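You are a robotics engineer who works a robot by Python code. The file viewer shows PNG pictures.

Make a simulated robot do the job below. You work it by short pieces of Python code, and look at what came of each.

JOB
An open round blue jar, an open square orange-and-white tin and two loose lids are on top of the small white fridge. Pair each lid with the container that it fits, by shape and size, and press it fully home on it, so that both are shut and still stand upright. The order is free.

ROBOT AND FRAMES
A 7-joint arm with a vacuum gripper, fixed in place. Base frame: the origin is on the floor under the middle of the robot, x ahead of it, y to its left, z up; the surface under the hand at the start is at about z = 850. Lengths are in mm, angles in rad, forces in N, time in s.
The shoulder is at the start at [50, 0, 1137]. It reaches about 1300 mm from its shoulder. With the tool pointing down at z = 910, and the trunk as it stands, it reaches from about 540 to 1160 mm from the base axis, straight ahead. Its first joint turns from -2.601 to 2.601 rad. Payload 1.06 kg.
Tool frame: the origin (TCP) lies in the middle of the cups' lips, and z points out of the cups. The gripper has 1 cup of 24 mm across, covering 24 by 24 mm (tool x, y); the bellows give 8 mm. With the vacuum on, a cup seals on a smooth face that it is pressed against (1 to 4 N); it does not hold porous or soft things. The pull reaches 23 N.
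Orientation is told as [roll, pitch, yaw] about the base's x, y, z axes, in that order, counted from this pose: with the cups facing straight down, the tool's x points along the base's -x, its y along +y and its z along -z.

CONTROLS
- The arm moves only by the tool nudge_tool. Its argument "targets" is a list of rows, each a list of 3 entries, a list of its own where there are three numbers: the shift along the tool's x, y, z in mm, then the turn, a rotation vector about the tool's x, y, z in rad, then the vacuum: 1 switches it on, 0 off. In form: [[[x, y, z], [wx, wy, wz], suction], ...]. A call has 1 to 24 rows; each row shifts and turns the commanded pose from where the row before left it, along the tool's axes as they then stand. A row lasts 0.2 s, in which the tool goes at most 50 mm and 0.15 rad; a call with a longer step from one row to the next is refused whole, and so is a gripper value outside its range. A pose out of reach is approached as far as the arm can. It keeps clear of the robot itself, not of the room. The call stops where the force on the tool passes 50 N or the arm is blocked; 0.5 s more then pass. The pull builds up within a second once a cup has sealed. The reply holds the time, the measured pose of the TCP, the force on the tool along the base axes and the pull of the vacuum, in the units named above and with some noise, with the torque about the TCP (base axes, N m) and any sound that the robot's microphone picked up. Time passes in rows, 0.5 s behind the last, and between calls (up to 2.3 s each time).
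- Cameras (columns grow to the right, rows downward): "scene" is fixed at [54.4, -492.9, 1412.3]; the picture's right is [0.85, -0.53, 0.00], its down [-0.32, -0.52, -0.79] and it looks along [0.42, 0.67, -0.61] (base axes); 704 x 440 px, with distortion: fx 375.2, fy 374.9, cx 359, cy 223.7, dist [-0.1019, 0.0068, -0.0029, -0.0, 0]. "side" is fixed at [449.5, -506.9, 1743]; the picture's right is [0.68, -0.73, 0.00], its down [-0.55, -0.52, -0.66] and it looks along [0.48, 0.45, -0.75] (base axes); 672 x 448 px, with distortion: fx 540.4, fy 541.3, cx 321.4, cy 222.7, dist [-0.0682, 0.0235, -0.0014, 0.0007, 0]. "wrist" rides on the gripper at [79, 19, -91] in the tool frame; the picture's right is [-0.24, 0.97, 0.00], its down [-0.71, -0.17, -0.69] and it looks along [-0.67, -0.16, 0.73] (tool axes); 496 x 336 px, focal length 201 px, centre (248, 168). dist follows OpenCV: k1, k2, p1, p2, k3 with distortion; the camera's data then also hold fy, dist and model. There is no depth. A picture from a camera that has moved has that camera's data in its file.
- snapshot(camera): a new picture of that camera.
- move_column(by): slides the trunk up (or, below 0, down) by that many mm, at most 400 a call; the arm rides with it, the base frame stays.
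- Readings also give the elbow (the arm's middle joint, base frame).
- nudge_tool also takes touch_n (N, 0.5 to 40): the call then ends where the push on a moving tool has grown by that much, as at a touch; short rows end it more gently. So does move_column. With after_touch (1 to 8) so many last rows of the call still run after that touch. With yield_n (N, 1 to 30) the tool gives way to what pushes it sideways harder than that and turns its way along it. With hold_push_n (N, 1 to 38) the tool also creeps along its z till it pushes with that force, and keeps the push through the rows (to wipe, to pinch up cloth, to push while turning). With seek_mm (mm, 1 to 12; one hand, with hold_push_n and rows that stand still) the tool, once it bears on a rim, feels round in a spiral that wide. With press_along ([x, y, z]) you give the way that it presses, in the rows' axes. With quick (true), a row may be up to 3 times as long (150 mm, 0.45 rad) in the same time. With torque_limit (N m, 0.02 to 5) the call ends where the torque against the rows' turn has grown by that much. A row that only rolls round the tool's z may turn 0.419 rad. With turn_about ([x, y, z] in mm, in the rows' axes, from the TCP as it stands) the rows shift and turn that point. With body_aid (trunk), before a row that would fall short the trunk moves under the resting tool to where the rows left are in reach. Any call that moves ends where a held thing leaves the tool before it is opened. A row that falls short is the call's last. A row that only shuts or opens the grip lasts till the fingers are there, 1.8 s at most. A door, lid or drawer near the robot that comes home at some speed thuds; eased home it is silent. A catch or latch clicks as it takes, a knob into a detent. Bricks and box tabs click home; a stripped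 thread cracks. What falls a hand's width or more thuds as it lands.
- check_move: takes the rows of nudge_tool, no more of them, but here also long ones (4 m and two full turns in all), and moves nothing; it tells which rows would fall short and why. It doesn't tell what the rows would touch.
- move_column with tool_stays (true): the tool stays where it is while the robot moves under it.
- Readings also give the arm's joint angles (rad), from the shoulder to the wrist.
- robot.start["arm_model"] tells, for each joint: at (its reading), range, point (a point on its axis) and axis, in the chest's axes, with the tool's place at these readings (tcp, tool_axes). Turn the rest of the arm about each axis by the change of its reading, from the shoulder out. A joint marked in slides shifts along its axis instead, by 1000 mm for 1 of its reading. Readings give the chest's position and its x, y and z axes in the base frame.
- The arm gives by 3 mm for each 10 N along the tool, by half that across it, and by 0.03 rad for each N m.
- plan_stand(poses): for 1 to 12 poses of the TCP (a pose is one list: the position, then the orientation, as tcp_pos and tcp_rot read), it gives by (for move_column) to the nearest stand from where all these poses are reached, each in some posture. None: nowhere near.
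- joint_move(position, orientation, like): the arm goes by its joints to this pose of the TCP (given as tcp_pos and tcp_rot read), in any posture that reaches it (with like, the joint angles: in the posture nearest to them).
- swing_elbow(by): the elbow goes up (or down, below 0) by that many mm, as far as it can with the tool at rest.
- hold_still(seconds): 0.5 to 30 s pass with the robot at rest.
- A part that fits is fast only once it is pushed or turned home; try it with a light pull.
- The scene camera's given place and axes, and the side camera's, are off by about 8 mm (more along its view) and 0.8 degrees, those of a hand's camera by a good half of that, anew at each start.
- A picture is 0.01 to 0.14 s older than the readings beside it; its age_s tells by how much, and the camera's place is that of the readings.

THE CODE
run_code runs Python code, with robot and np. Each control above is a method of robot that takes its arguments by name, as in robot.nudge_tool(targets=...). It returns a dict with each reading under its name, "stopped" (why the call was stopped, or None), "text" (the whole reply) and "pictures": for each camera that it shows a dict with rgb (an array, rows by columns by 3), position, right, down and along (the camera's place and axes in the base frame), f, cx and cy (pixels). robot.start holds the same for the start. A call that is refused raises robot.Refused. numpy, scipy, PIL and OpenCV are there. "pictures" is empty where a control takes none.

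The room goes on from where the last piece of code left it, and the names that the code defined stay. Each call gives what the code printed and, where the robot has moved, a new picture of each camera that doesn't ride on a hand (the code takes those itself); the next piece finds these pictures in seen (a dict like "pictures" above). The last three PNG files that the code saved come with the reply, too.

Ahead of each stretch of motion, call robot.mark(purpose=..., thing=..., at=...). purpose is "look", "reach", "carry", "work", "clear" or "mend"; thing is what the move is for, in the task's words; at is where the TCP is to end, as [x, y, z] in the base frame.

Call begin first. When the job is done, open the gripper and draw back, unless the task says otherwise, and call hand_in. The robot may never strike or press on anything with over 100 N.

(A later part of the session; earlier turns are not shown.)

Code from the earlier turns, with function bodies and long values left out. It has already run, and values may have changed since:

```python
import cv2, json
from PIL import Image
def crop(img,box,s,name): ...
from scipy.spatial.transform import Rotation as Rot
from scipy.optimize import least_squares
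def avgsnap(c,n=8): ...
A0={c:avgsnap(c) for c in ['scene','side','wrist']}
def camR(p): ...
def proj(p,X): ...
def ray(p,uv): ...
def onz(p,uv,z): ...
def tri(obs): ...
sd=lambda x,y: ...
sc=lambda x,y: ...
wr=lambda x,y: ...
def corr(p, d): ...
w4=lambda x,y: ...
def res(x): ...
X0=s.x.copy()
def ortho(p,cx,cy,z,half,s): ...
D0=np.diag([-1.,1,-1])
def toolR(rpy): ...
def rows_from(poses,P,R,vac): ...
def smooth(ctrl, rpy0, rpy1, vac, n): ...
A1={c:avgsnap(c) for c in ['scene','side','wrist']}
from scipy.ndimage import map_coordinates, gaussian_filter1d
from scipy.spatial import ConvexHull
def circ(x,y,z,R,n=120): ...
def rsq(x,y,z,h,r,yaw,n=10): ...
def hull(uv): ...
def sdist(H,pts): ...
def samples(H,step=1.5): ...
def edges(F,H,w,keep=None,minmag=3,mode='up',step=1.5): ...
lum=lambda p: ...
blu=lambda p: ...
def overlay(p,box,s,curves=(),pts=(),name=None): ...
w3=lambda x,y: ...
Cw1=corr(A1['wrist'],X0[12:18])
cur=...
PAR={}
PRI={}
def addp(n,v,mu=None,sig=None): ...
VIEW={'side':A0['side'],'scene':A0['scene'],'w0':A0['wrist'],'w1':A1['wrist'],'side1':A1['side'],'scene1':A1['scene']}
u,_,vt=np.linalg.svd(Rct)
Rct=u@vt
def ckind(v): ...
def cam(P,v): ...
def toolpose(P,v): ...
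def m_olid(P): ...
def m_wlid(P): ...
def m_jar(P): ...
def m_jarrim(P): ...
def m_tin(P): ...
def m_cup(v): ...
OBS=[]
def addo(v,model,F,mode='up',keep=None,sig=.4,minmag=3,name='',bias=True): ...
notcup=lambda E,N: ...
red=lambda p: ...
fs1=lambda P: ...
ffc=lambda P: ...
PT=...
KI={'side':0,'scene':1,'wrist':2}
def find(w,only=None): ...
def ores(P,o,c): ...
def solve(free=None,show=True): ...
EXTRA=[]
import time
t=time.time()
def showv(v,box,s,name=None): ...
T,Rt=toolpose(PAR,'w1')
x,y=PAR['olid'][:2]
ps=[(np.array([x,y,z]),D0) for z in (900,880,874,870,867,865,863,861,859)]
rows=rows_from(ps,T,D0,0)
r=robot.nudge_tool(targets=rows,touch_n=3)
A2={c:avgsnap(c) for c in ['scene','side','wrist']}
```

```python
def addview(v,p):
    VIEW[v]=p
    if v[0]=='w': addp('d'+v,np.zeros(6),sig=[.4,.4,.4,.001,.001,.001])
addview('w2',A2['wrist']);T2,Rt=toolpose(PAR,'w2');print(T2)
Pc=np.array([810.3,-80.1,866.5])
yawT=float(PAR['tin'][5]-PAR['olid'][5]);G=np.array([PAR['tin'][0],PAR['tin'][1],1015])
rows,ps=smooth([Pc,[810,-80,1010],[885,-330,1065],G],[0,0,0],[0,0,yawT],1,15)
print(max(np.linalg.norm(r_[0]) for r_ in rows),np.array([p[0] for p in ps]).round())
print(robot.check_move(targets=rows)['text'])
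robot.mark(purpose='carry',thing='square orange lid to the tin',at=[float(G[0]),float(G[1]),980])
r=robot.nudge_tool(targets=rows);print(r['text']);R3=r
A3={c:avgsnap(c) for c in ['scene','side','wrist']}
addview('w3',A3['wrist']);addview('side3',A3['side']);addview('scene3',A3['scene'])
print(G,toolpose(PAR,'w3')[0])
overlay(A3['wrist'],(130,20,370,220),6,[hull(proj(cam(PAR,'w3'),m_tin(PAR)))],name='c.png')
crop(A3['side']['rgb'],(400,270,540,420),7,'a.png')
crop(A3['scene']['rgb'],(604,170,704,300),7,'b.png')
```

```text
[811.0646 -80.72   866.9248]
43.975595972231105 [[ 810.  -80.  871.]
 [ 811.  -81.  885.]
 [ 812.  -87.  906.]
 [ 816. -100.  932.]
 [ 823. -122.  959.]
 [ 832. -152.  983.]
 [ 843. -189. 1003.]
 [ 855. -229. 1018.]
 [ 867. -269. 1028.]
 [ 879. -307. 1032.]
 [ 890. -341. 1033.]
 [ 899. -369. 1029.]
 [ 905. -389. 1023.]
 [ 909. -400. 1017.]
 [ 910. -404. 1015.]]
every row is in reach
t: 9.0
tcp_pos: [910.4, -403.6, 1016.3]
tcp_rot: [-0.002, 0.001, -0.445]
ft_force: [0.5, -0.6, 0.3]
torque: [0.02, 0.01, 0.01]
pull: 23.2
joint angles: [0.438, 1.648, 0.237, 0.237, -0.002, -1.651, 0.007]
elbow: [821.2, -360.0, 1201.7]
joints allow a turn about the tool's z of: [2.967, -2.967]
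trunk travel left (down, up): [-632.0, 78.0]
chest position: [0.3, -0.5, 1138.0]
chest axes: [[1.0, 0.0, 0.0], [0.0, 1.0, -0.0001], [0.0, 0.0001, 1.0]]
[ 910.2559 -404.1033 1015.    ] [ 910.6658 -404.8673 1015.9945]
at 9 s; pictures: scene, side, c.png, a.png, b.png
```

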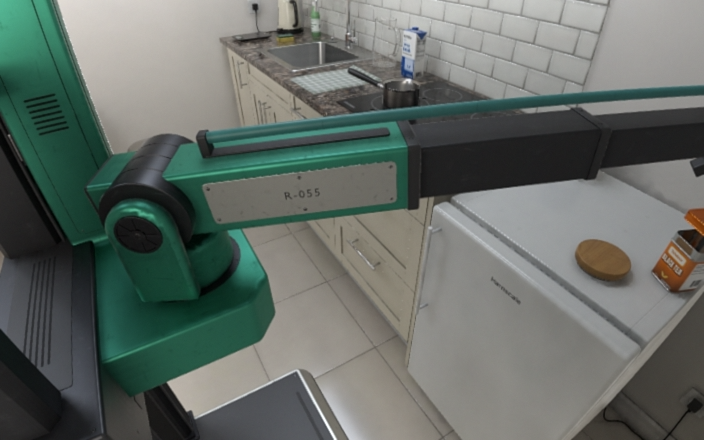

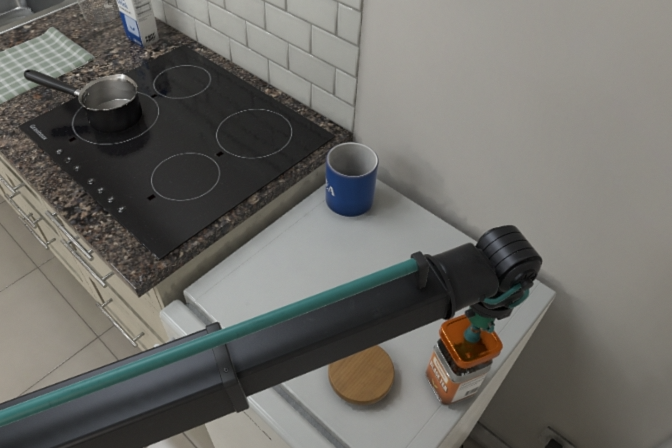

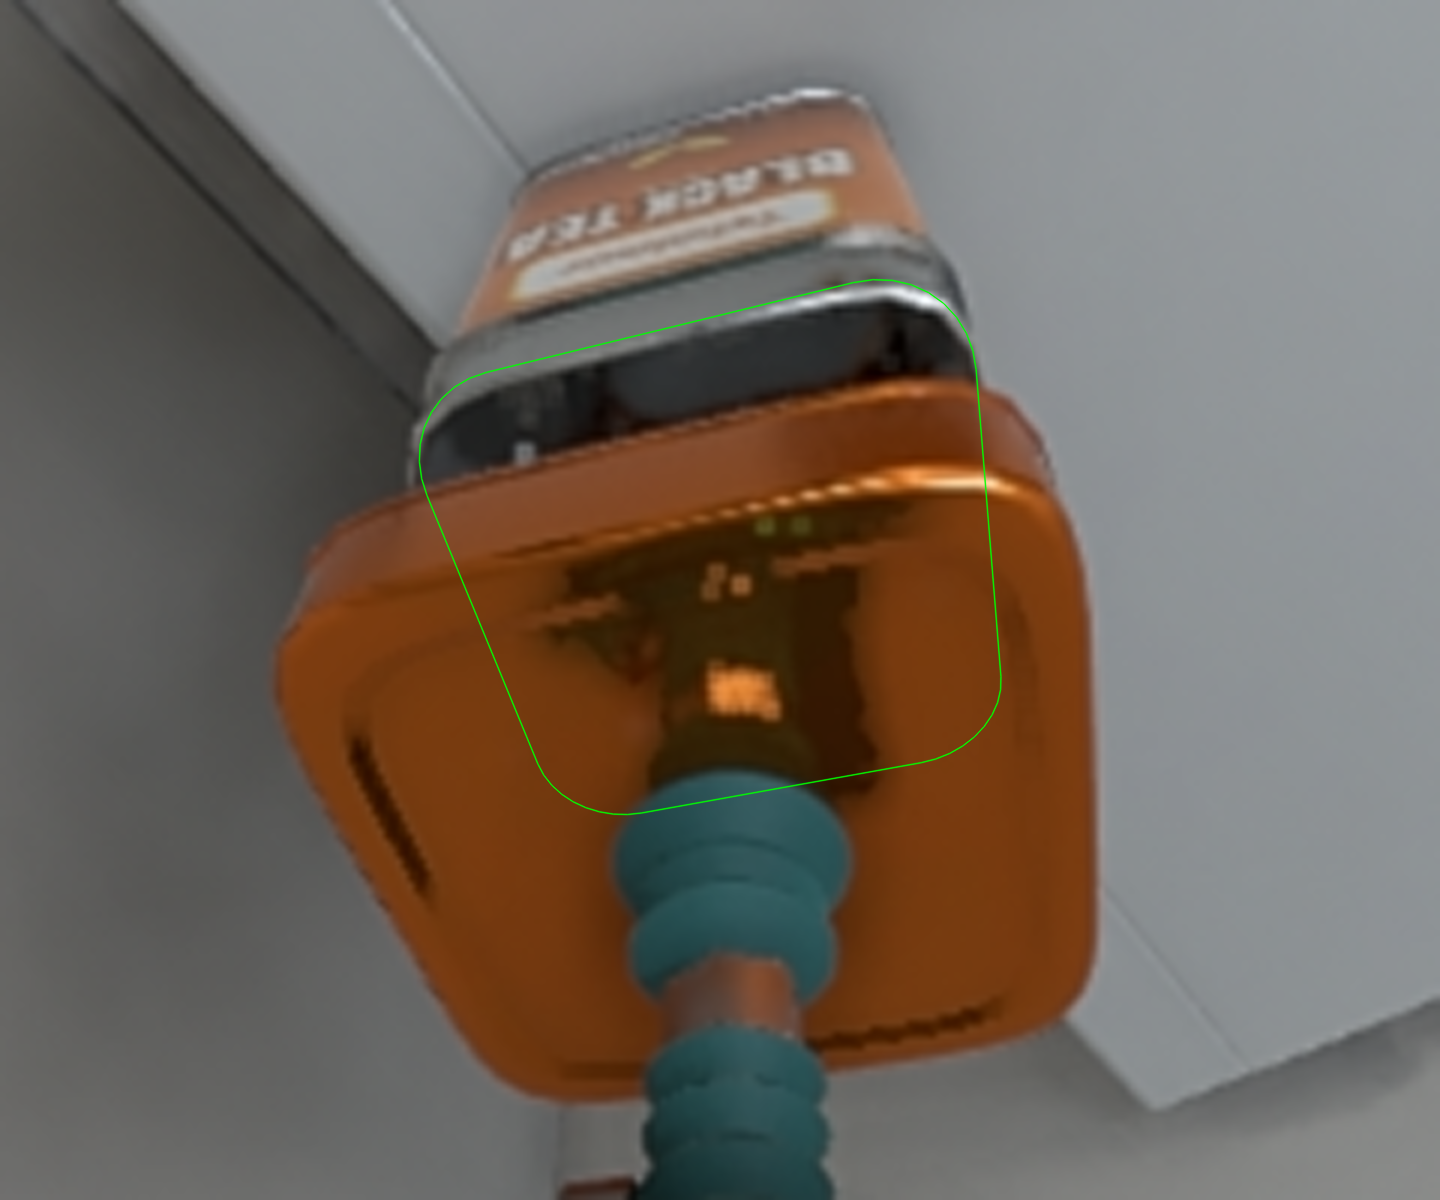

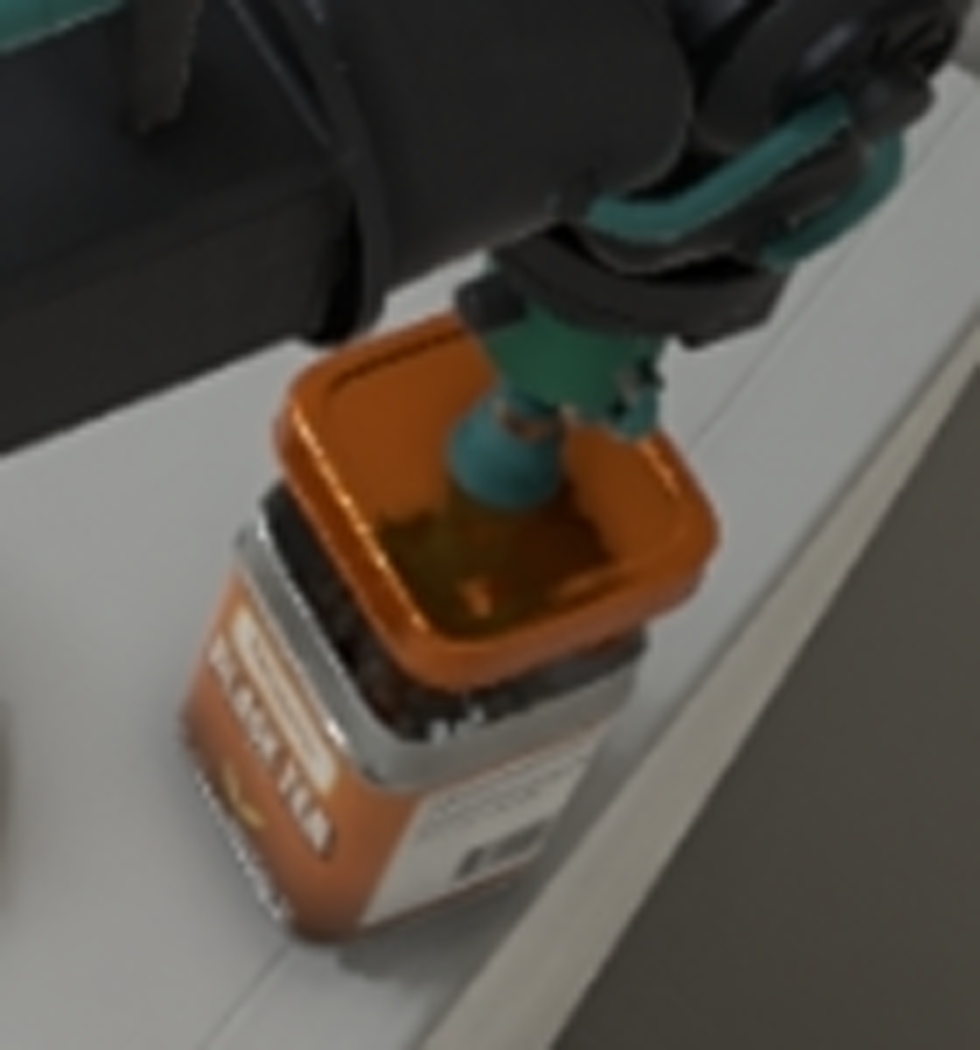

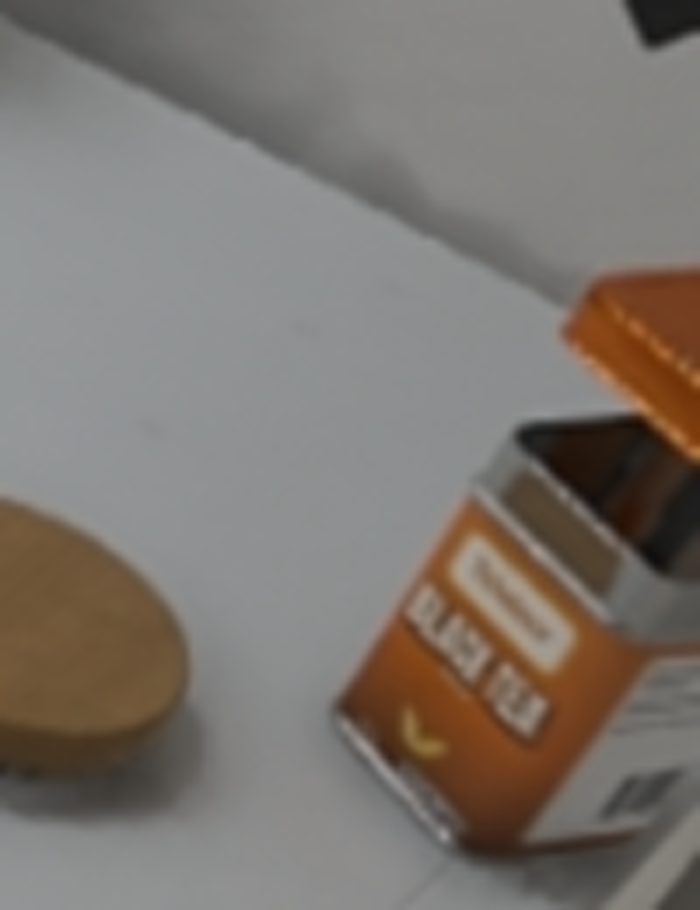

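```python
addp('ho',[0,0,0,0,0,0],sig=[3,3,2,.01,.01,.05])
def held(P,v,key,X):
    T,Rt=toolpose(P,v);h=P[key]
    return T+(h[:3]+X@Rot.from_rotvec(h[3:]).as_matrix().T)@(Rt@D0).T
def olid_local(P):
    x,y,h,a,r,yaw=P['olid']
    return np.vstack([rsq(0,0,-h+.3,a,r,0),rsq(0,0,-2,a,r,0),rsq(0,0,-.6,a-.6,r-.6,0),rsq(0,0,0,a-2,r-2,0)])
m_ho=lambda v:(lambda P:held(P,v,'ho',olid_local(P)))
notstem=lambda E,N:~((abs(E[:,0]-252)<20)&(E[:,1]>170))
addo('w2',m_olid,blu,keep=notstem,name='olid')
addo('w2',m_jar,red,keep=lambda E,N:(E[:,0]<388),name='jar')
addo('w2',m_wlid,blu,keep=lambda E,N:(E[:,1]>208)&(E[:,0]>55),name='wlid')
rmb=lambda p:p['f32'][...,2]-p['f32'][...,0]
addo('w3',m_ho('w3'),blu,keep=lambda E,N:notstem(E,N)&~((E[:,0]>196)&(E[:,0]<296)&(E[:,1]<110)),name='hlid')
addo('w3',m_ho('w3'),red,mode='down',keep=lambda E,N:((E[:,0]>205)&(E[:,0]<288)&(E[:,1]<110)),name='hlid2',sig=.6)
addo('side3',m_ho('w3'),blu,keep=lambda E,N:((E[:,0]>495)&(E[:,1]>334))|((E[:,0]<463)&(E[:,1]<337)),name='hlid')
addo('scene3',m_ho('w3'),blu,keep=lambda E,N:(E[:,1]<227),name='hlid')
addp('tw',[1.0],sig=1)
def m_tin_in(P):
    x,y,h,a,r,yaw=P['tin'];w=P['tw'][0];return rsq(x,y,P['zf'][0]+h,a-w,r-w,yaw)
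def above_lid(E,N):
    return sdist(hull(proj(cam(PAR,'w3'),m_ho('w3')(PAR))),E)>2
addo('w3',m_tin_in,lum,keep=above_lid,name='tin')
addp('tb',[37,13,16],sig=[2,2,3])
def m_tinbody(P):
    x,y,h,a,r,yaw=P['tin'];a,r,n=P['tb'];z=P['zf'][0]
    return np.vstack([rsq(x,y,z+.5,a,r,yaw),rsq(x,y,z+h-n,a,r,yaw)])
# wood lid: leave out the part of the outline where the plug shows
for o in OBS:
    if o['name']=='wlid' and o['v']=='w1': o['keep']=lambda E,N:(E[:,1]>160)|(E[:,0]<35)
    if o['name']=='wlid' and o['v']=='scene': o['keep']=lambda E,N:~((N[:,1]>.5)&(E[:,0]<615))
PT+=[('w2',ffc,w3(404,936),.8),('w2',fs1,w3(487,798),.6),('w3',ffc,np.array([130+1156.5/6-.5,20+1111.5/6-.5]),.8)]
addo('w3',m_wlid,blu,name='wlid')
find(2);solve(show=False);find(1.2);solve()
def rel(v):
    L=held(PAR,v,'ho',np.array([[0,0,-PAR['olid'][2]],[10,0,-PAR['olid'][2]]]));d=L[1]-L[0]
    print('\nlid bottom',L[0],'yaw',np.arctan2(d[1],d[0]),'tin',PAR['tin'][:2],PAR['zf']+PAR['tin'][2],PAR['tin'][5],'TCP',toolpose(PAR,v)[0])
rel('w3')
showv('w3',(0,0,496,336),3,'b.png')
c3=cam(PAR,'w3')
im1=overlay(A3['wrist'],(185,25,315,115),10,[hull(proj(c3,m_tin_in(PAR))),hull(proj(c3,m_tinbody(PAR))),hull(proj(c3,m_ho('w3')(PAR)))],[o['E'] for o in OBS if o['v']=='w3'])
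im2=overlay(A3['wrist'],(185,25,315,115),10)
Image.fromarray(im1).save('c.png');Image.fromarray(im2).save('a.png')
```

```text
cost 113.56081774674308
side [ 1.6585 -0.1677 -0.589  -0.0005  0.011  -0.0051] +- [1.939 1.626 1.332 0.002 0.002 0.002]
scene [ 5.879   0.369  11.3447 -0.0092 -0.0084 -0.0085] +- [1.792 1.396 1.454 0.001 0.002 0.002]
wrist [-1.4979 -0.0775 -3.827   0.0005 -0.0024 -0.0023] +- [0.643 0.681 0.832 0.001 0.002 0.002]
zf [849.253] +- [0.89]
olid [810.227 -80.889  17.666  38.028  14.857  -0.004] +- [0.77 0.72 0.34 0.14 0.33 0.  ]
wlid [ 810.479 -280.573   26.643   57.093   16.565] +- [0.73 0.71 0.41 0.15 0.32]
jar [1120.817   16.169  123.529   54.292   49.005] +- [1.22 1.08 0.38 0.2  0.46]
tin [ 910.93  -404.52   112.886   35.163   13.358   -0.452] +- [0.83 0.81 0.47 0.18 0.51 0.01]
off [ 78.993  18.683 -90.517] +- [0.65 0.66 0.68]
cupR [12.152] +- [0.08]
bias [ 0.065 -0.122 -0.02 ] +- [0.06 0.06 0.07]
dw0 [ 0.2741  0.2921  0.1288 -0.0011  0.0002  0.0009] +- [0.34 0.33 0.34 0.   0.   0.  ]
dw1 [-0.6047 -0.0894  0.176  -0.0001 -0.     -0.0012] +- [0.27 0.28 0.27 0.   0.   0.  ]
s1 [ 984.739 -249.009] +- [1.1  1.01]
fc [1215.823 -452.908  848.369] +- [2.35 1.76 1.62]
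dw2 [ 0.37   -0.1646 -0.3197  0.001  -0.0002  0.0003] +- [0.28 0.29 0.29 0.   0.   0.  ]
dw3 [-0.0665 -0.0445 -0.0157  0.0002 -0.     -0.0001] +- [0.37 0.36 0.36 0.   0.   0.  ]
ho [-0.981 -0.719  0.071  0.003 -0.002 -0.01 ] +- [0.36 0.16 0.46 0.01 0.01 0.  ]
tw [0.417] +- [0.29]
tb [37. 13. 16.] +- [2. 2. 3.]
side olid 97 0.12 0.2 | side wlid 126 -0.05 0.16 | scene olid 69 0.03 0.25 | scene wlid 71 0.01 0.17 | w0 olid 102 0.01 0.18 | w0 wlid 122 -0.09 0.16 | w1 olid 117 0.01 0.32 | w1 wlid 74 0.0 0.15 | side jar 74 -0.08 0.22 | scene jar 54 0.01 0.15 | w0 jar 61 -0.09 0.18 | w1 jar 74 0.0 0.16 | side jarrim 87 0.09 0.16 | scene jarrim 57 -0.11 0.29 | w0 jarrim 72 -0.01 0.15 | side tin 100 0.02 0.23 | w0 tin 73 0.02 0.17 | scene tin 39 -0.18 0.28 | w1 tin 24 -0.08 0.15 | w0 cup 46 0.02 0.15 | side1 cup 14 -0.07 0.18 | scene1 cup 8 0.12 0.18 | scene cup 10 0.06 0.13 | w2 olid 153 -0.0 0.31 | w2 jar 50 -0.01 0.18 | w2 wlid 24 0.09 0.15 | w3 hlid 112 -0.06 0.38 | w3 hlid2 32 0.2 0.45 | side3 hlid 44 0.03 0.22 | scene3 hlid 25 -0.19 0.28 | w3 tin 43 0.01 0.28 | w3 wlid 0   | 
lid bottom [ 909.3512 -405.193   998.3298] yaw -0.45615460491558923 tin [ 910.9303 -404.5203] [962.1394] -0.45223841947184207 TCP [ 910.5536 -404.9639 1015.9198]
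at 9 s; pictures: b.png, c.png, a.png
```

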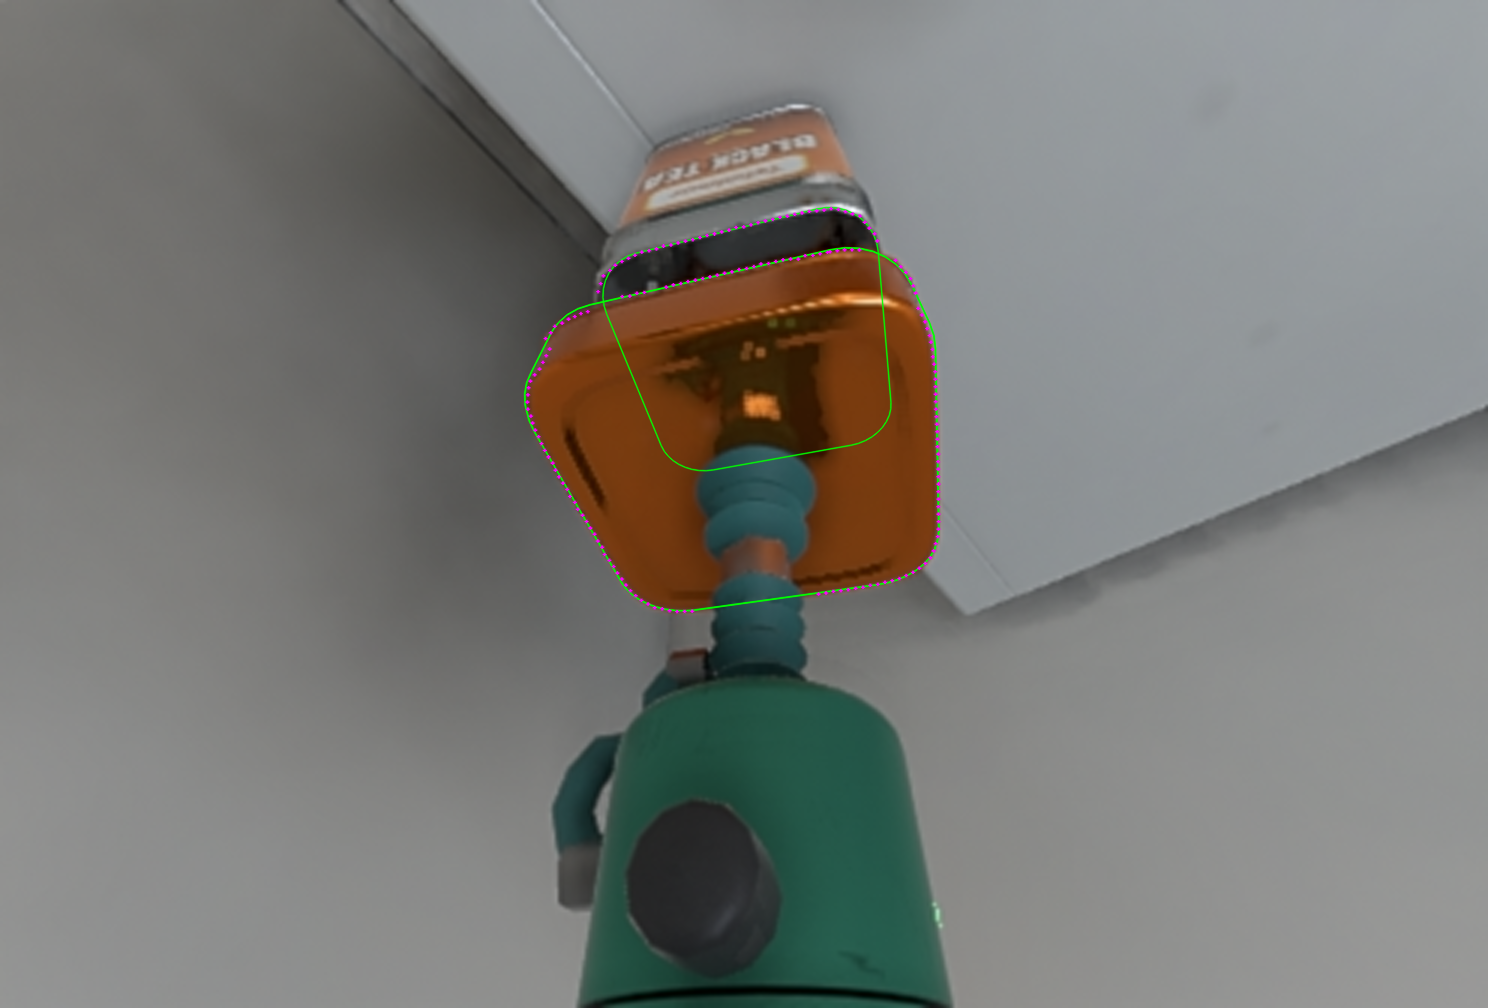

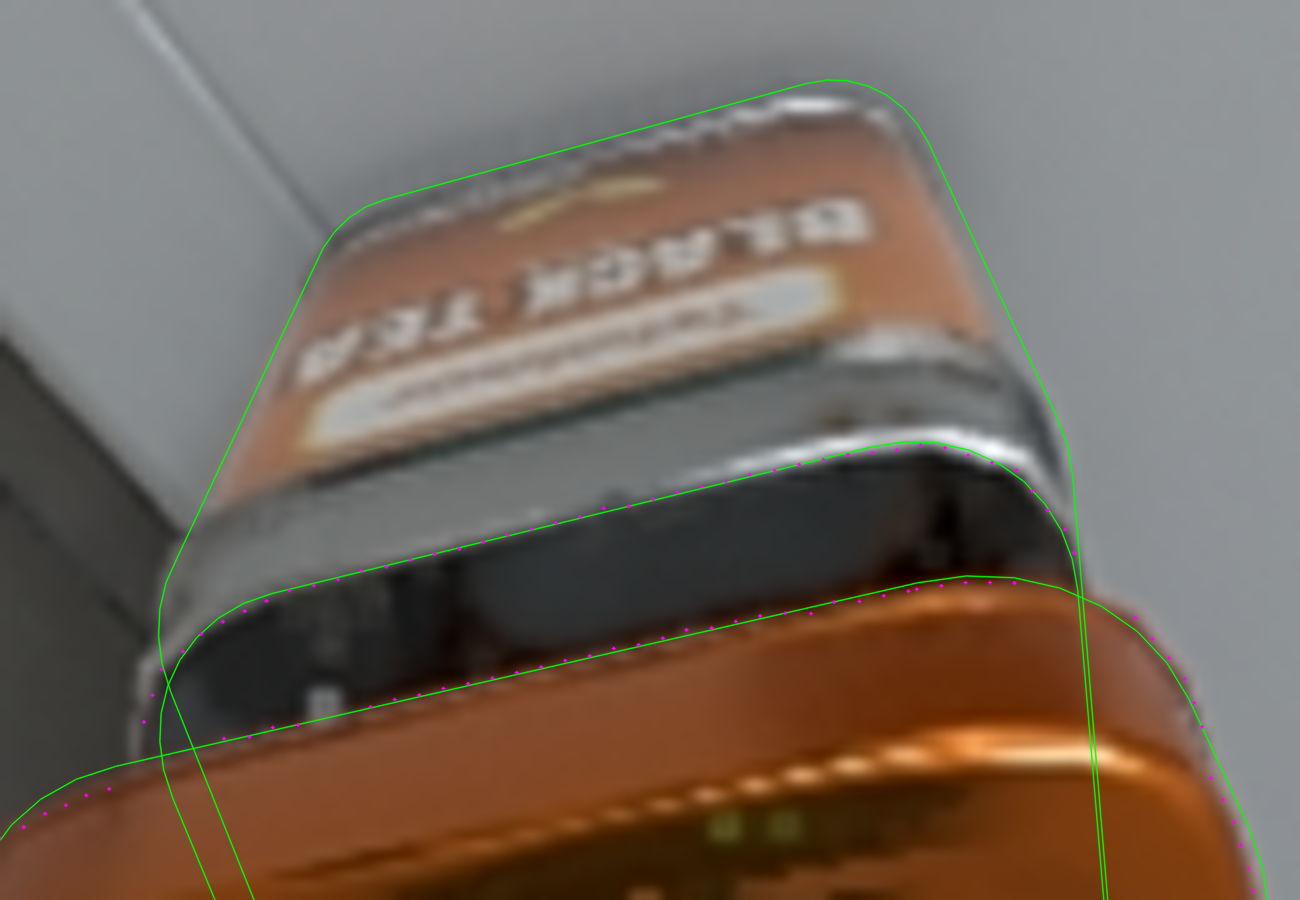

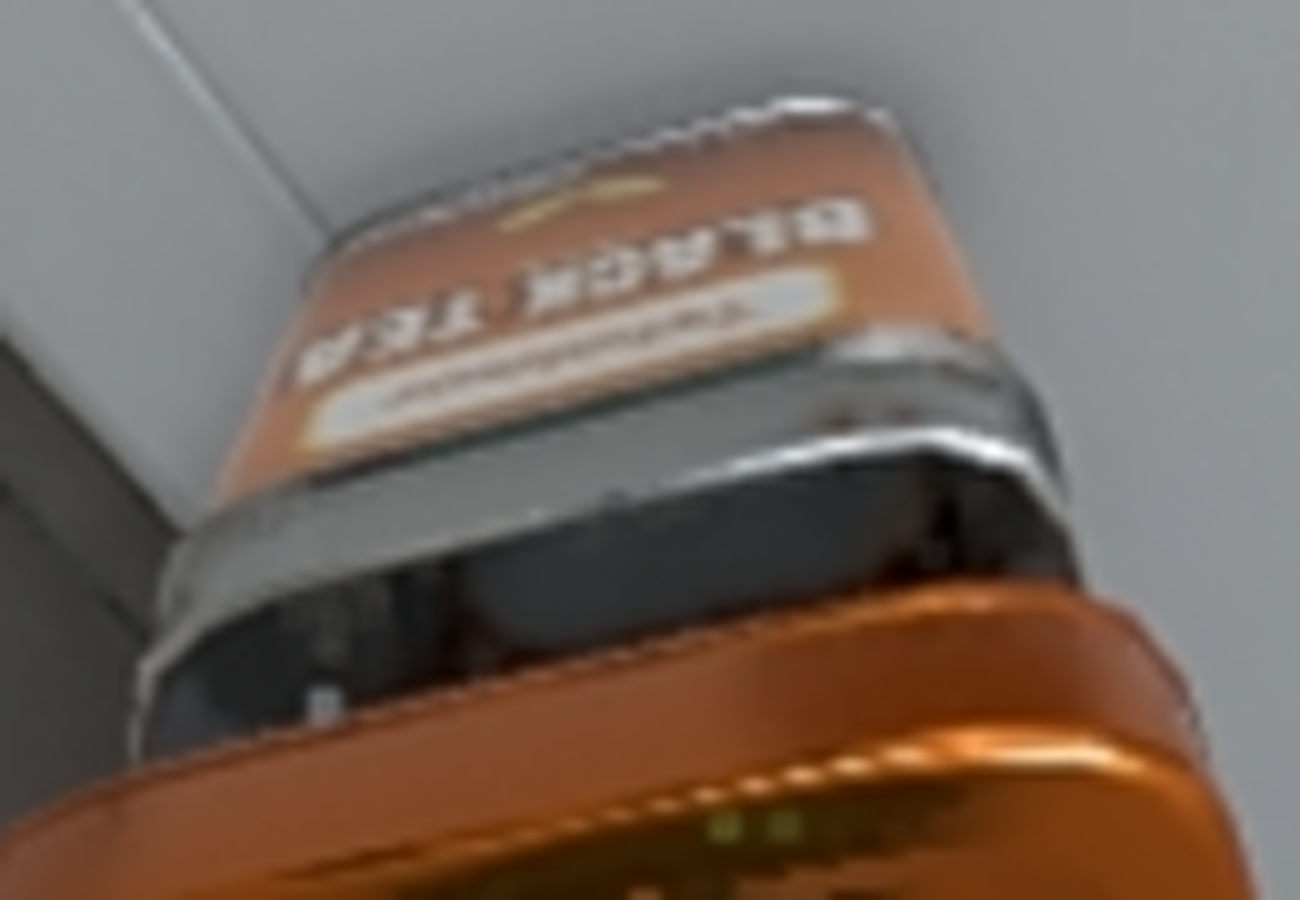

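```python
rsq0=rsq
def localfit(E,c,fn,x0,sig):
    f=lambda x:np.r_[sdist(hull(proj(c,fn(x))),E)/.3,(x-x0)/sig]
    s=least_squares(f,x0,loss='soft_l1');return s.x,s.cost,np.std(s.fun[:len(E)])*.3
c3=cam(PAR,'w3');T3,Rt3=toolpose(PAR,'w3');Rw=Rt3@D0
Et=edges(lum(A3['wrist']),hull(proj(c3,m_tin_in(PAR))),2.5,above_lid,3,'up',1)
zt=PAR['zf'][0]+PAR['tin'][2]
Hl=hull(proj(c3,m_ho('w3')(PAR)))
El=edges(lum(A2['wrist']),Hl,2.5,notstem,3,'up',1.5)
El3=np.vstack([o['E'] for o in OBS if o['v']=='w3' and o['name'].startswith('hlid')])
for n in (3,4,5,6,10):
    x,c_,sd_=localfit(Et,c3,lambda x:T3+rsq0(x[0],x[1],zt-T3[2],x[2],x[3],x[4],n)@Rw.T,np.array([0,0,35,13,0.]),np.array([3,3,1,3,.1]))
    print(n,'tin',x,round(c_,1),round(sd_,2))
    def fl(x):
        a,r,h=x[2],x[3],x[5];z=x[6]
        return T3+np.vstack([rsq0(x[0],x[1],z-h+.3,a,r,x[4],n),rsq0(x[0],x[1],z-2,a-x[7],r,x[4],n),rsq0(x[0],x[1],z-.6,a-.6-x[7],r-.6,x[4],n),rsq0(x[0],x[1],z,a-2-x[7],r-2,x[4],n)])@Rw.T
    for E in(El,El3):
        x,c_,sd_=localfit(E,c3,fl,np.array([0,0,38,14,0.,17.7,0.3,0]),np.array([3,3,1,3,.1,.5,.5,.5]))
        print('   lid',x,round(c_,1),round(sd_,2))
def ortho_t(p,T,Rw,z,half,s):
    n=int(2*half*s);g=(np.arange(n)+.5)/s-half
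    V,U=np.meshgrid(g,g,indexing='ij')
    X=T+np.c_[-V.ravel(),-U.ravel(),np.full(n*n,z)]@Rw.T
    uv=proj(p,X).astype(np.float32).reshape(n,n,2)
    return cv2.remap(p['rgb'],uv[...,0],uv[...,1],cv2.INTER_CUBIC)
ims=[]
for z,a in((zt-T3[2],36),(-17.3,38),(-1.5,38)):
    im=ortho_t(c3,T3,Rw,z,46,6)
    cv2.rectangle(im,(int((46-a)*6),)*2,(int((46+a)*6),)*2,(0,255,0),1);ims.append(im)
Image.fromarray(np.hstack(ims)).save('a.png')
```

```text
3 tin [ 1.5689  0.3589 36.0505 12.8656 -0.0039] 38.4 0.31
   lid [-0.2985 -0.5046 38.3822 13.0782 -0.002  17.8502  0.2974  0.587 ] 154.4 0.51
   lid [-0.4452 -0.5832 38.3951 13.8967 -0.0039 18.4764  0.3775  0.5729] 110.8 0.58
4 tin [ 1.9796  0.249  36.4628 14.6886 -0.0016] 34.9 0.29
   lid [-0.4187 -0.5094 38.4125 14.0865 -0.0018 17.4424  0.2781  0.5789] 93.9 0.37
   lid [-0.6398 -0.5851 38.3846 14.8642 -0.0045 17.8836  0.36    0.511 ] 75.7 0.42
5 tin [ 1.8995  0.2162 36.3753 14.8983 -0.0014] 25.3 0.23
   lid [-0.3383 -0.5259 38.5492 14.6711 -0.0006 17.2774  0.2719  0.7253] 95.9 0.38
   lid [-0.551  -0.597  38.4628 15.4153 -0.0037 17.9189  0.3685  0.617 ] 83.9 0.44
6 tin [ 1.8783  0.2087 36.3467 15.0431 -0.0011] 31.1 0.26
   lid [-0.3874 -0.5252 38.4516 14.7504 -0.0015 17.4032  0.2811  0.6365] 103.9 0.39
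   lid [-0.6114 -0.6029 38.3587 15.5025 -0.0037 18.0464  0.3806  0.521 ] 87.1 0.45
10 tin [ 1.8422  0.2096 36.3082 15.1869 -0.0013] 33.2 0.28
   lid [-0.4204 -0.5188 38.4103 14.9099 -0.002  17.4149  0.2829  0.5953] 105.1 0.39
   lid [-0.6059 -0.6071 38.4038 15.7566 -0.0043 17.9275  0.3663  0.5615] 89.8 0.46
at 9 s; pictures: a.png
```

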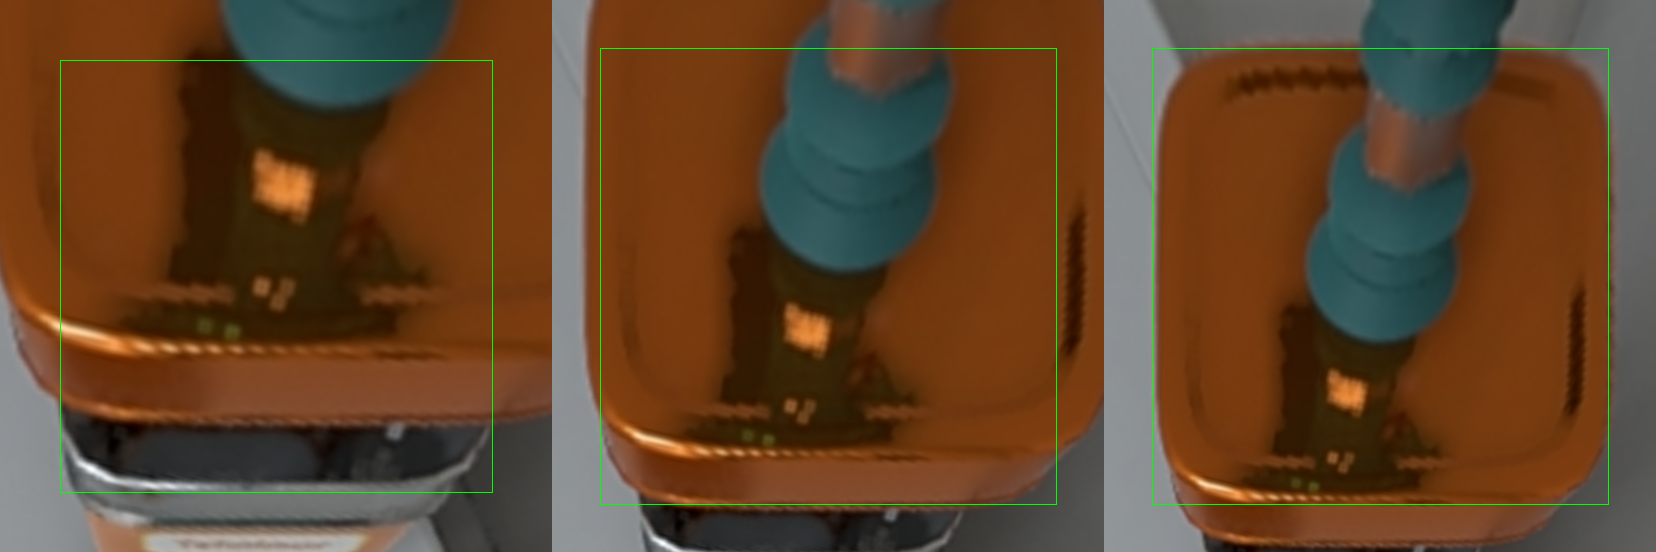

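```python
def rsq(x,y,z,h,r,yaw,n=5): return rsq0(x,y,z,h,r,yaw,n)
def olid_local(P):
    x,y,h,a,r,yaw=P['olid']
    return np.vstack([rsq(0,0,-h+.6,a+.5,r+.5,0),rsq(0,0,-2,a,r,0),rsq(0,0,-.6,a-.6,r-.6,0),rsq(0,0,0,a-2,r-2,0)])
def m_olid2(P):
    x,y,h,a,r,yaw=P['olid']
    return olid_local(P)@Rot.from_euler('z',yaw).as_matrix().T+[x,y,P['zf'][0]+h]
for o in OBS:
    if o['name']=='olid':o['model']=m_olid2
    if o['name']=='tin' and o['v']=='w3':o['sig']=.3
PAR['tw']=np.array([-.5]);PRI['tw']=(np.array([0.]),np.array([.6]))
find(1.5);solve(show=False);find(1.2);solve();rel('w3')
L=held(PAR,'w3','ho',np.array([[0,0,-PAR['olid'][2]]]))[0]
print((np.r_[PAR['tin'][:2],L[2]]-L)@Rw)
```

```text
cost 105.19302171554595
side [ 1.4506  0.4051 -0.8083  0.0002  0.0112 -0.0057] +- [1.923 1.61  1.327 0.002 0.002 0.002]
scene [ 6.1724  0.6966 11.3164 -0.0089 -0.0085 -0.0089] +- [1.773 1.381 1.436 0.001 0.002 0.002]
wrist [-1.5746 -0.131  -3.9519 -0.     -0.0021 -0.0024] +- [0.641 0.681 0.83  0.001 0.002 0.001]
zf [849.475] +- [0.88]
olid [810.457 -80.936  17.578  37.981  14.691  -0.002] +- [0.77 0.72 0.33 0.14 0.3  0.  ]
wlid [ 810.57  -280.711   26.453   57.126   16.611] +- [0.73 0.71 0.4  0.15 0.31]
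jar [1120.876   16.246  123.499   54.335   49.02 ] +- [1.22 1.07 0.38 0.2  0.46]
tin [ 911.072 -404.633  112.77    35.212   13.197   -0.451] +- [0.82 0.8  0.46 0.18 0.41 0.  ]
off [ 78.961  18.719 -90.507] +- [0.65 0.66 0.68]
cupR [12.157] +- [0.08]
bias [ 0.049 -0.109 -0.034] +- [0.06 0.06 0.07]
dw0 [ 0.2598  0.2855  0.0579 -0.0011  0.0002  0.0009] +- [0.34 0.33 0.34 0.   0.   0.  ]
dw1 [-0.6436 -0.0796  0.2    -0.0001  0.0001 -0.0012] +- [0.27 0.28 0.27 0.   0.   0.  ]
s1 [ 984.8   -249.019] +- [1.1  1.01]
fc [1215.968 -452.877  848.624] +- [2.34 1.76 1.61]
dw2 [ 0.3951 -0.1306 -0.2553  0.0009 -0.0003  0.0003] +- [0.28 0.29 0.29 0.   0.   0.  ]
dw3 [-0.0541 -0.086  -0.0415  0.0002 -0.     -0.0001] +- [0.37 0.36 0.36 0.   0.   0.  ]
ho [-0.738 -0.675  0.171  0.002 -0.002 -0.007] +- [0.35 0.15 0.46 0.01 0.01 0.  ]
tw [0.143] +- [0.25]
tb [37. 13. 16.] +- [2. 2. 3.]
side olid 97 0.06 0.1 | side wlid 124 -0.04 0.18 | scene olid 69 0.11 0.17 | scene wlid 70 0.02 0.14 | w0 olid 103 -0.06 0.19 | w0 wlid 122 -0.08 0.2 | w1 olid 117 -0.04 0.21 | w1 wlid 74 -0.06 0.15 | side jar 74 -0.05 0.23 | scene jar 54 0.01 0.15 | w0 jar 62 -0.07 0.24 | w1 jar 74 0.03 0.2 | side jarrim 87 0.09 0.15 | scene jarrim 57 -0.1 0.3 | w0 jarrim 72 -0.0 0.15 | side tin 100 0.05 0.23 | w0 tin 73 0.03 0.21 | scene tin 39 -0.19 0.29 | w1 tin 25 -0.08 0.2 | w0 cup 46 0.04 0.15 | side1 cup 14 -0.05 0.08 | scene1 cup 8 0.1 0.15 | scene cup 10 0.09 0.13 | w2 olid 154 -0.04 0.21 | w2 jar 50 0.03 0.23 | w2 wlid 25 0.11 0.17 | w3 hlid 114 -0.02 0.37 | w3 hlid2 32 0.21 0.45 | side3 hlid 43 0.05 0.23 | scene3 hlid 25 -0.18 0.28 | w3 tin 44 0.05 0.23 | w3 wlid 0   | 
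lid bottom [ 909.4869 -405.2485  998.513 ] yaw -0.4535600285849919 tin [ 911.0719 -404.6329] [962.2454] -0.45056888868794986 TCP [ 910.4747 -404.9397 1015.9153]
[1.1643 1.2392 0.0079]
at 9 s; pictures: none, as the robot has not moved
```

```python
robot.mark(purpose='carry',thing='square orange lid onto the tin',at=[912,-404.6,966])
rows=[[[-1.4,1.0,14],[0,0,-0.002],1],[[0,0,17],[0,0,0],1]]+[[[0,0,2],[0,0,0],1]]*11
r=robot.nudge_tool(targets=rows,touch_n=5);print(r['text']);R4=r
A4={c:avgsnap(c) for c in ['scene','side','wrist']}
addview('w4',A4['wrist']);print(toolpose(PAR,'w4')[0])
overlay(A4['wrist'],(130,20,370,220),6,[hull(proj(cam(PAR,'w4'),m_tinbody(PAR))),hull(proj(cam(PAR,'w4'),m_ho('w4')(PAR)))],name='c.png')
crop(A4['side']['rgb'],(400,290,520,420),7,'a.png')
crop(A4['scene']['rgb'],(624,200,704,300),9,'b.png')
```

```text
t: 13.1
tcp_pos: [912.1, -403.6, 967.5]
tcp_rot: [-0.002, 0.001, -0.445]
ft_force: [-0.7, 0.5, 1.0]
torque: [0.0, -0.01, -0.01]
pull: 22.9
joint angles: [0.438, 1.595, 0.236, 0.236, -0.002, -1.597, 0.009]
elbow: [820.5, -361.6, 1157.1]
joints allow a turn about the tool's z of: [2.967, -2.967]
trunk travel left (down, up): [-632.0, 78.0]
chest position: [0.2, -0.6, 1137.9]
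chest axes: [[1.0, 0.0, 0.0001], [0.0, 1.0, 0.0], [-0.0001, 0.0, 1.0]]
stopped in row 13: the force on the tool changed by as much as was asked; the commanded pose now lies on the row's line, as far along as the tool got
[ 911.3691 -403.4987  965.3176]
at 13 s; pictures: scene, side, c.png, a.png, b.png
```

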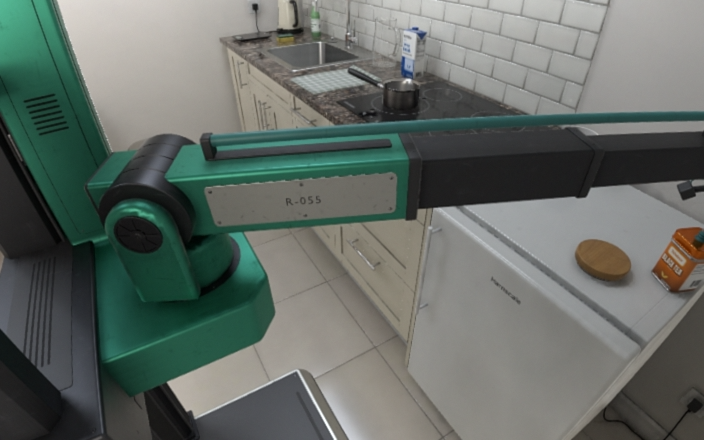

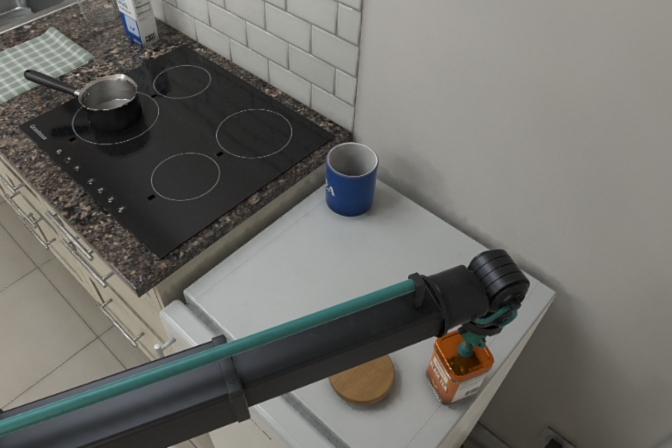

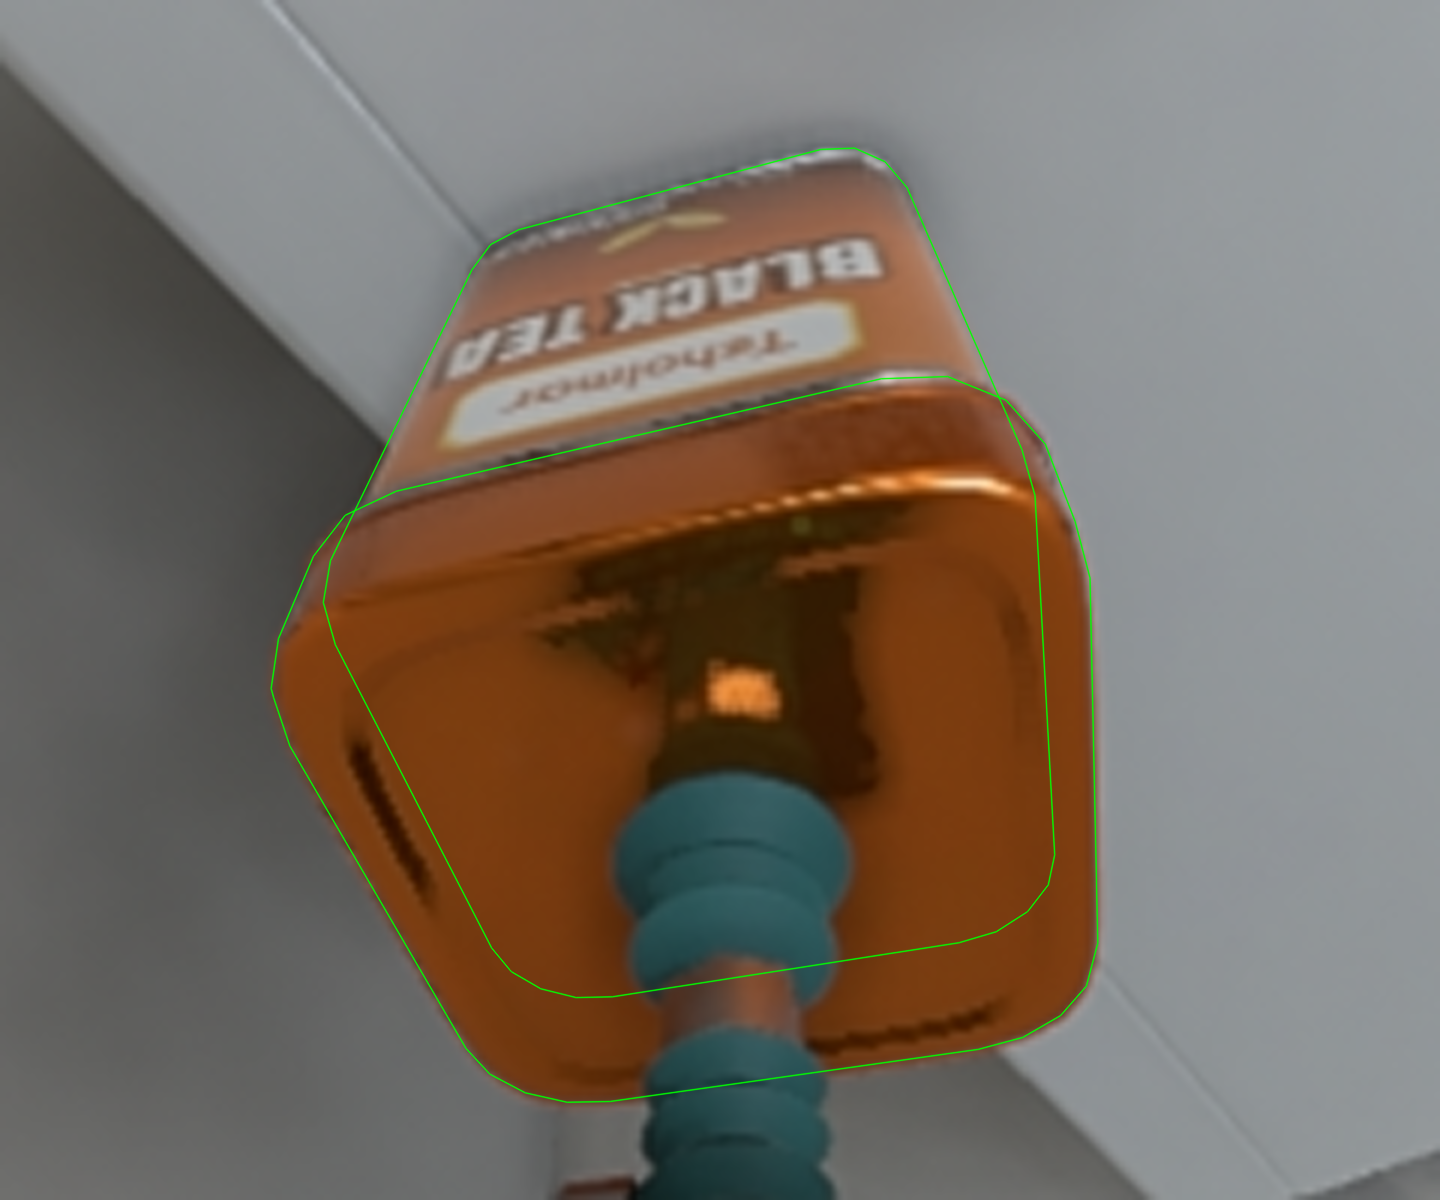

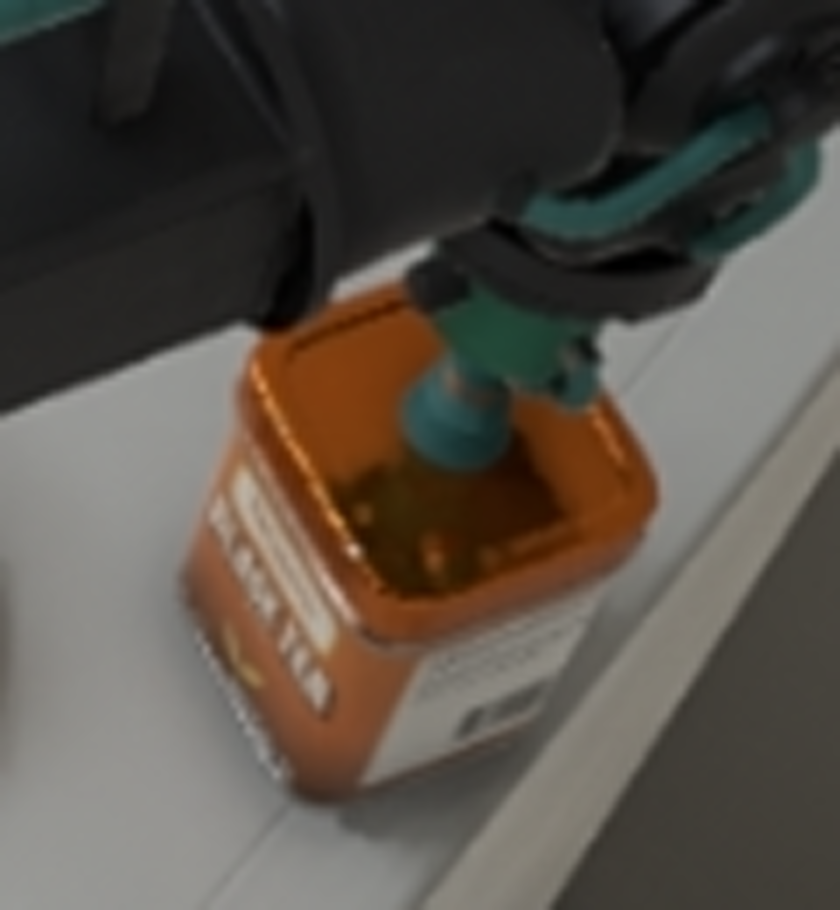

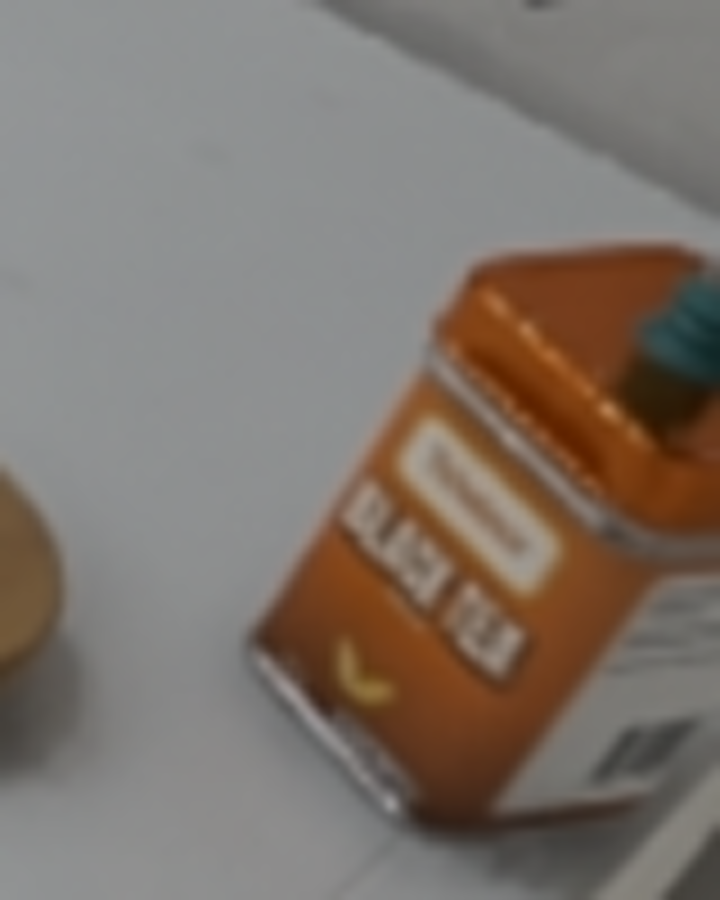

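```python
robot.mark(purpose='work',thing='press the square orange lid home on the tin',at=[912,-404,962])
r=robot.nudge_tool(targets=[[[0,0,0],[0,0,0],1]]*6,hold_push_n=32);print(r['text']);R5=r
A5={c:avgsnap(c) for c in ['scene','side','wrist']}
addview('w5',A5['wrist']);print(toolpose(PAR,'w5')[0])
crop(A5['wrist']['rgb'],(130,20,370,220),6,'c.png')
crop(A5['side']['rgb'],(400,290,520,420),7,'a.png')
crop(A5['scene']['rgb'],(624,200,704,300),9,'b.png')
```

```text
t: 14.5
tcp_pos: [911.2, -404.4, 957.9]
tcp_rot: [0.0, -0.001, -0.444]
ft_force: [3.5, -1.5, 24.0]
mean force: [2.21, -1.25, 16.73]
torque: [-0.01, 0.07, 0.01]
pull: 22.8
joint angles: [0.438, 1.583, 0.237, 0.237, -0.002, -1.583, 0.009]
elbow: [823.2, -362.1, 1147.5]
joints allow a turn about the tool's z of: [2.967, -2.967]
trunk travel left (down, up): [-632.0, 78.0]
chest position: [-0.3, 0.8, 1136.3]
chest axes: [[1.0, 0.0, 0.0019], [0.0, 1.0, -0.0009], [-0.0019, 0.0009, 1.0]]
heard: snap
[ 911.8165 -403.7971  956.4283]
at 15 s; pictures: scene, side, c.png, a.png, b.png
```

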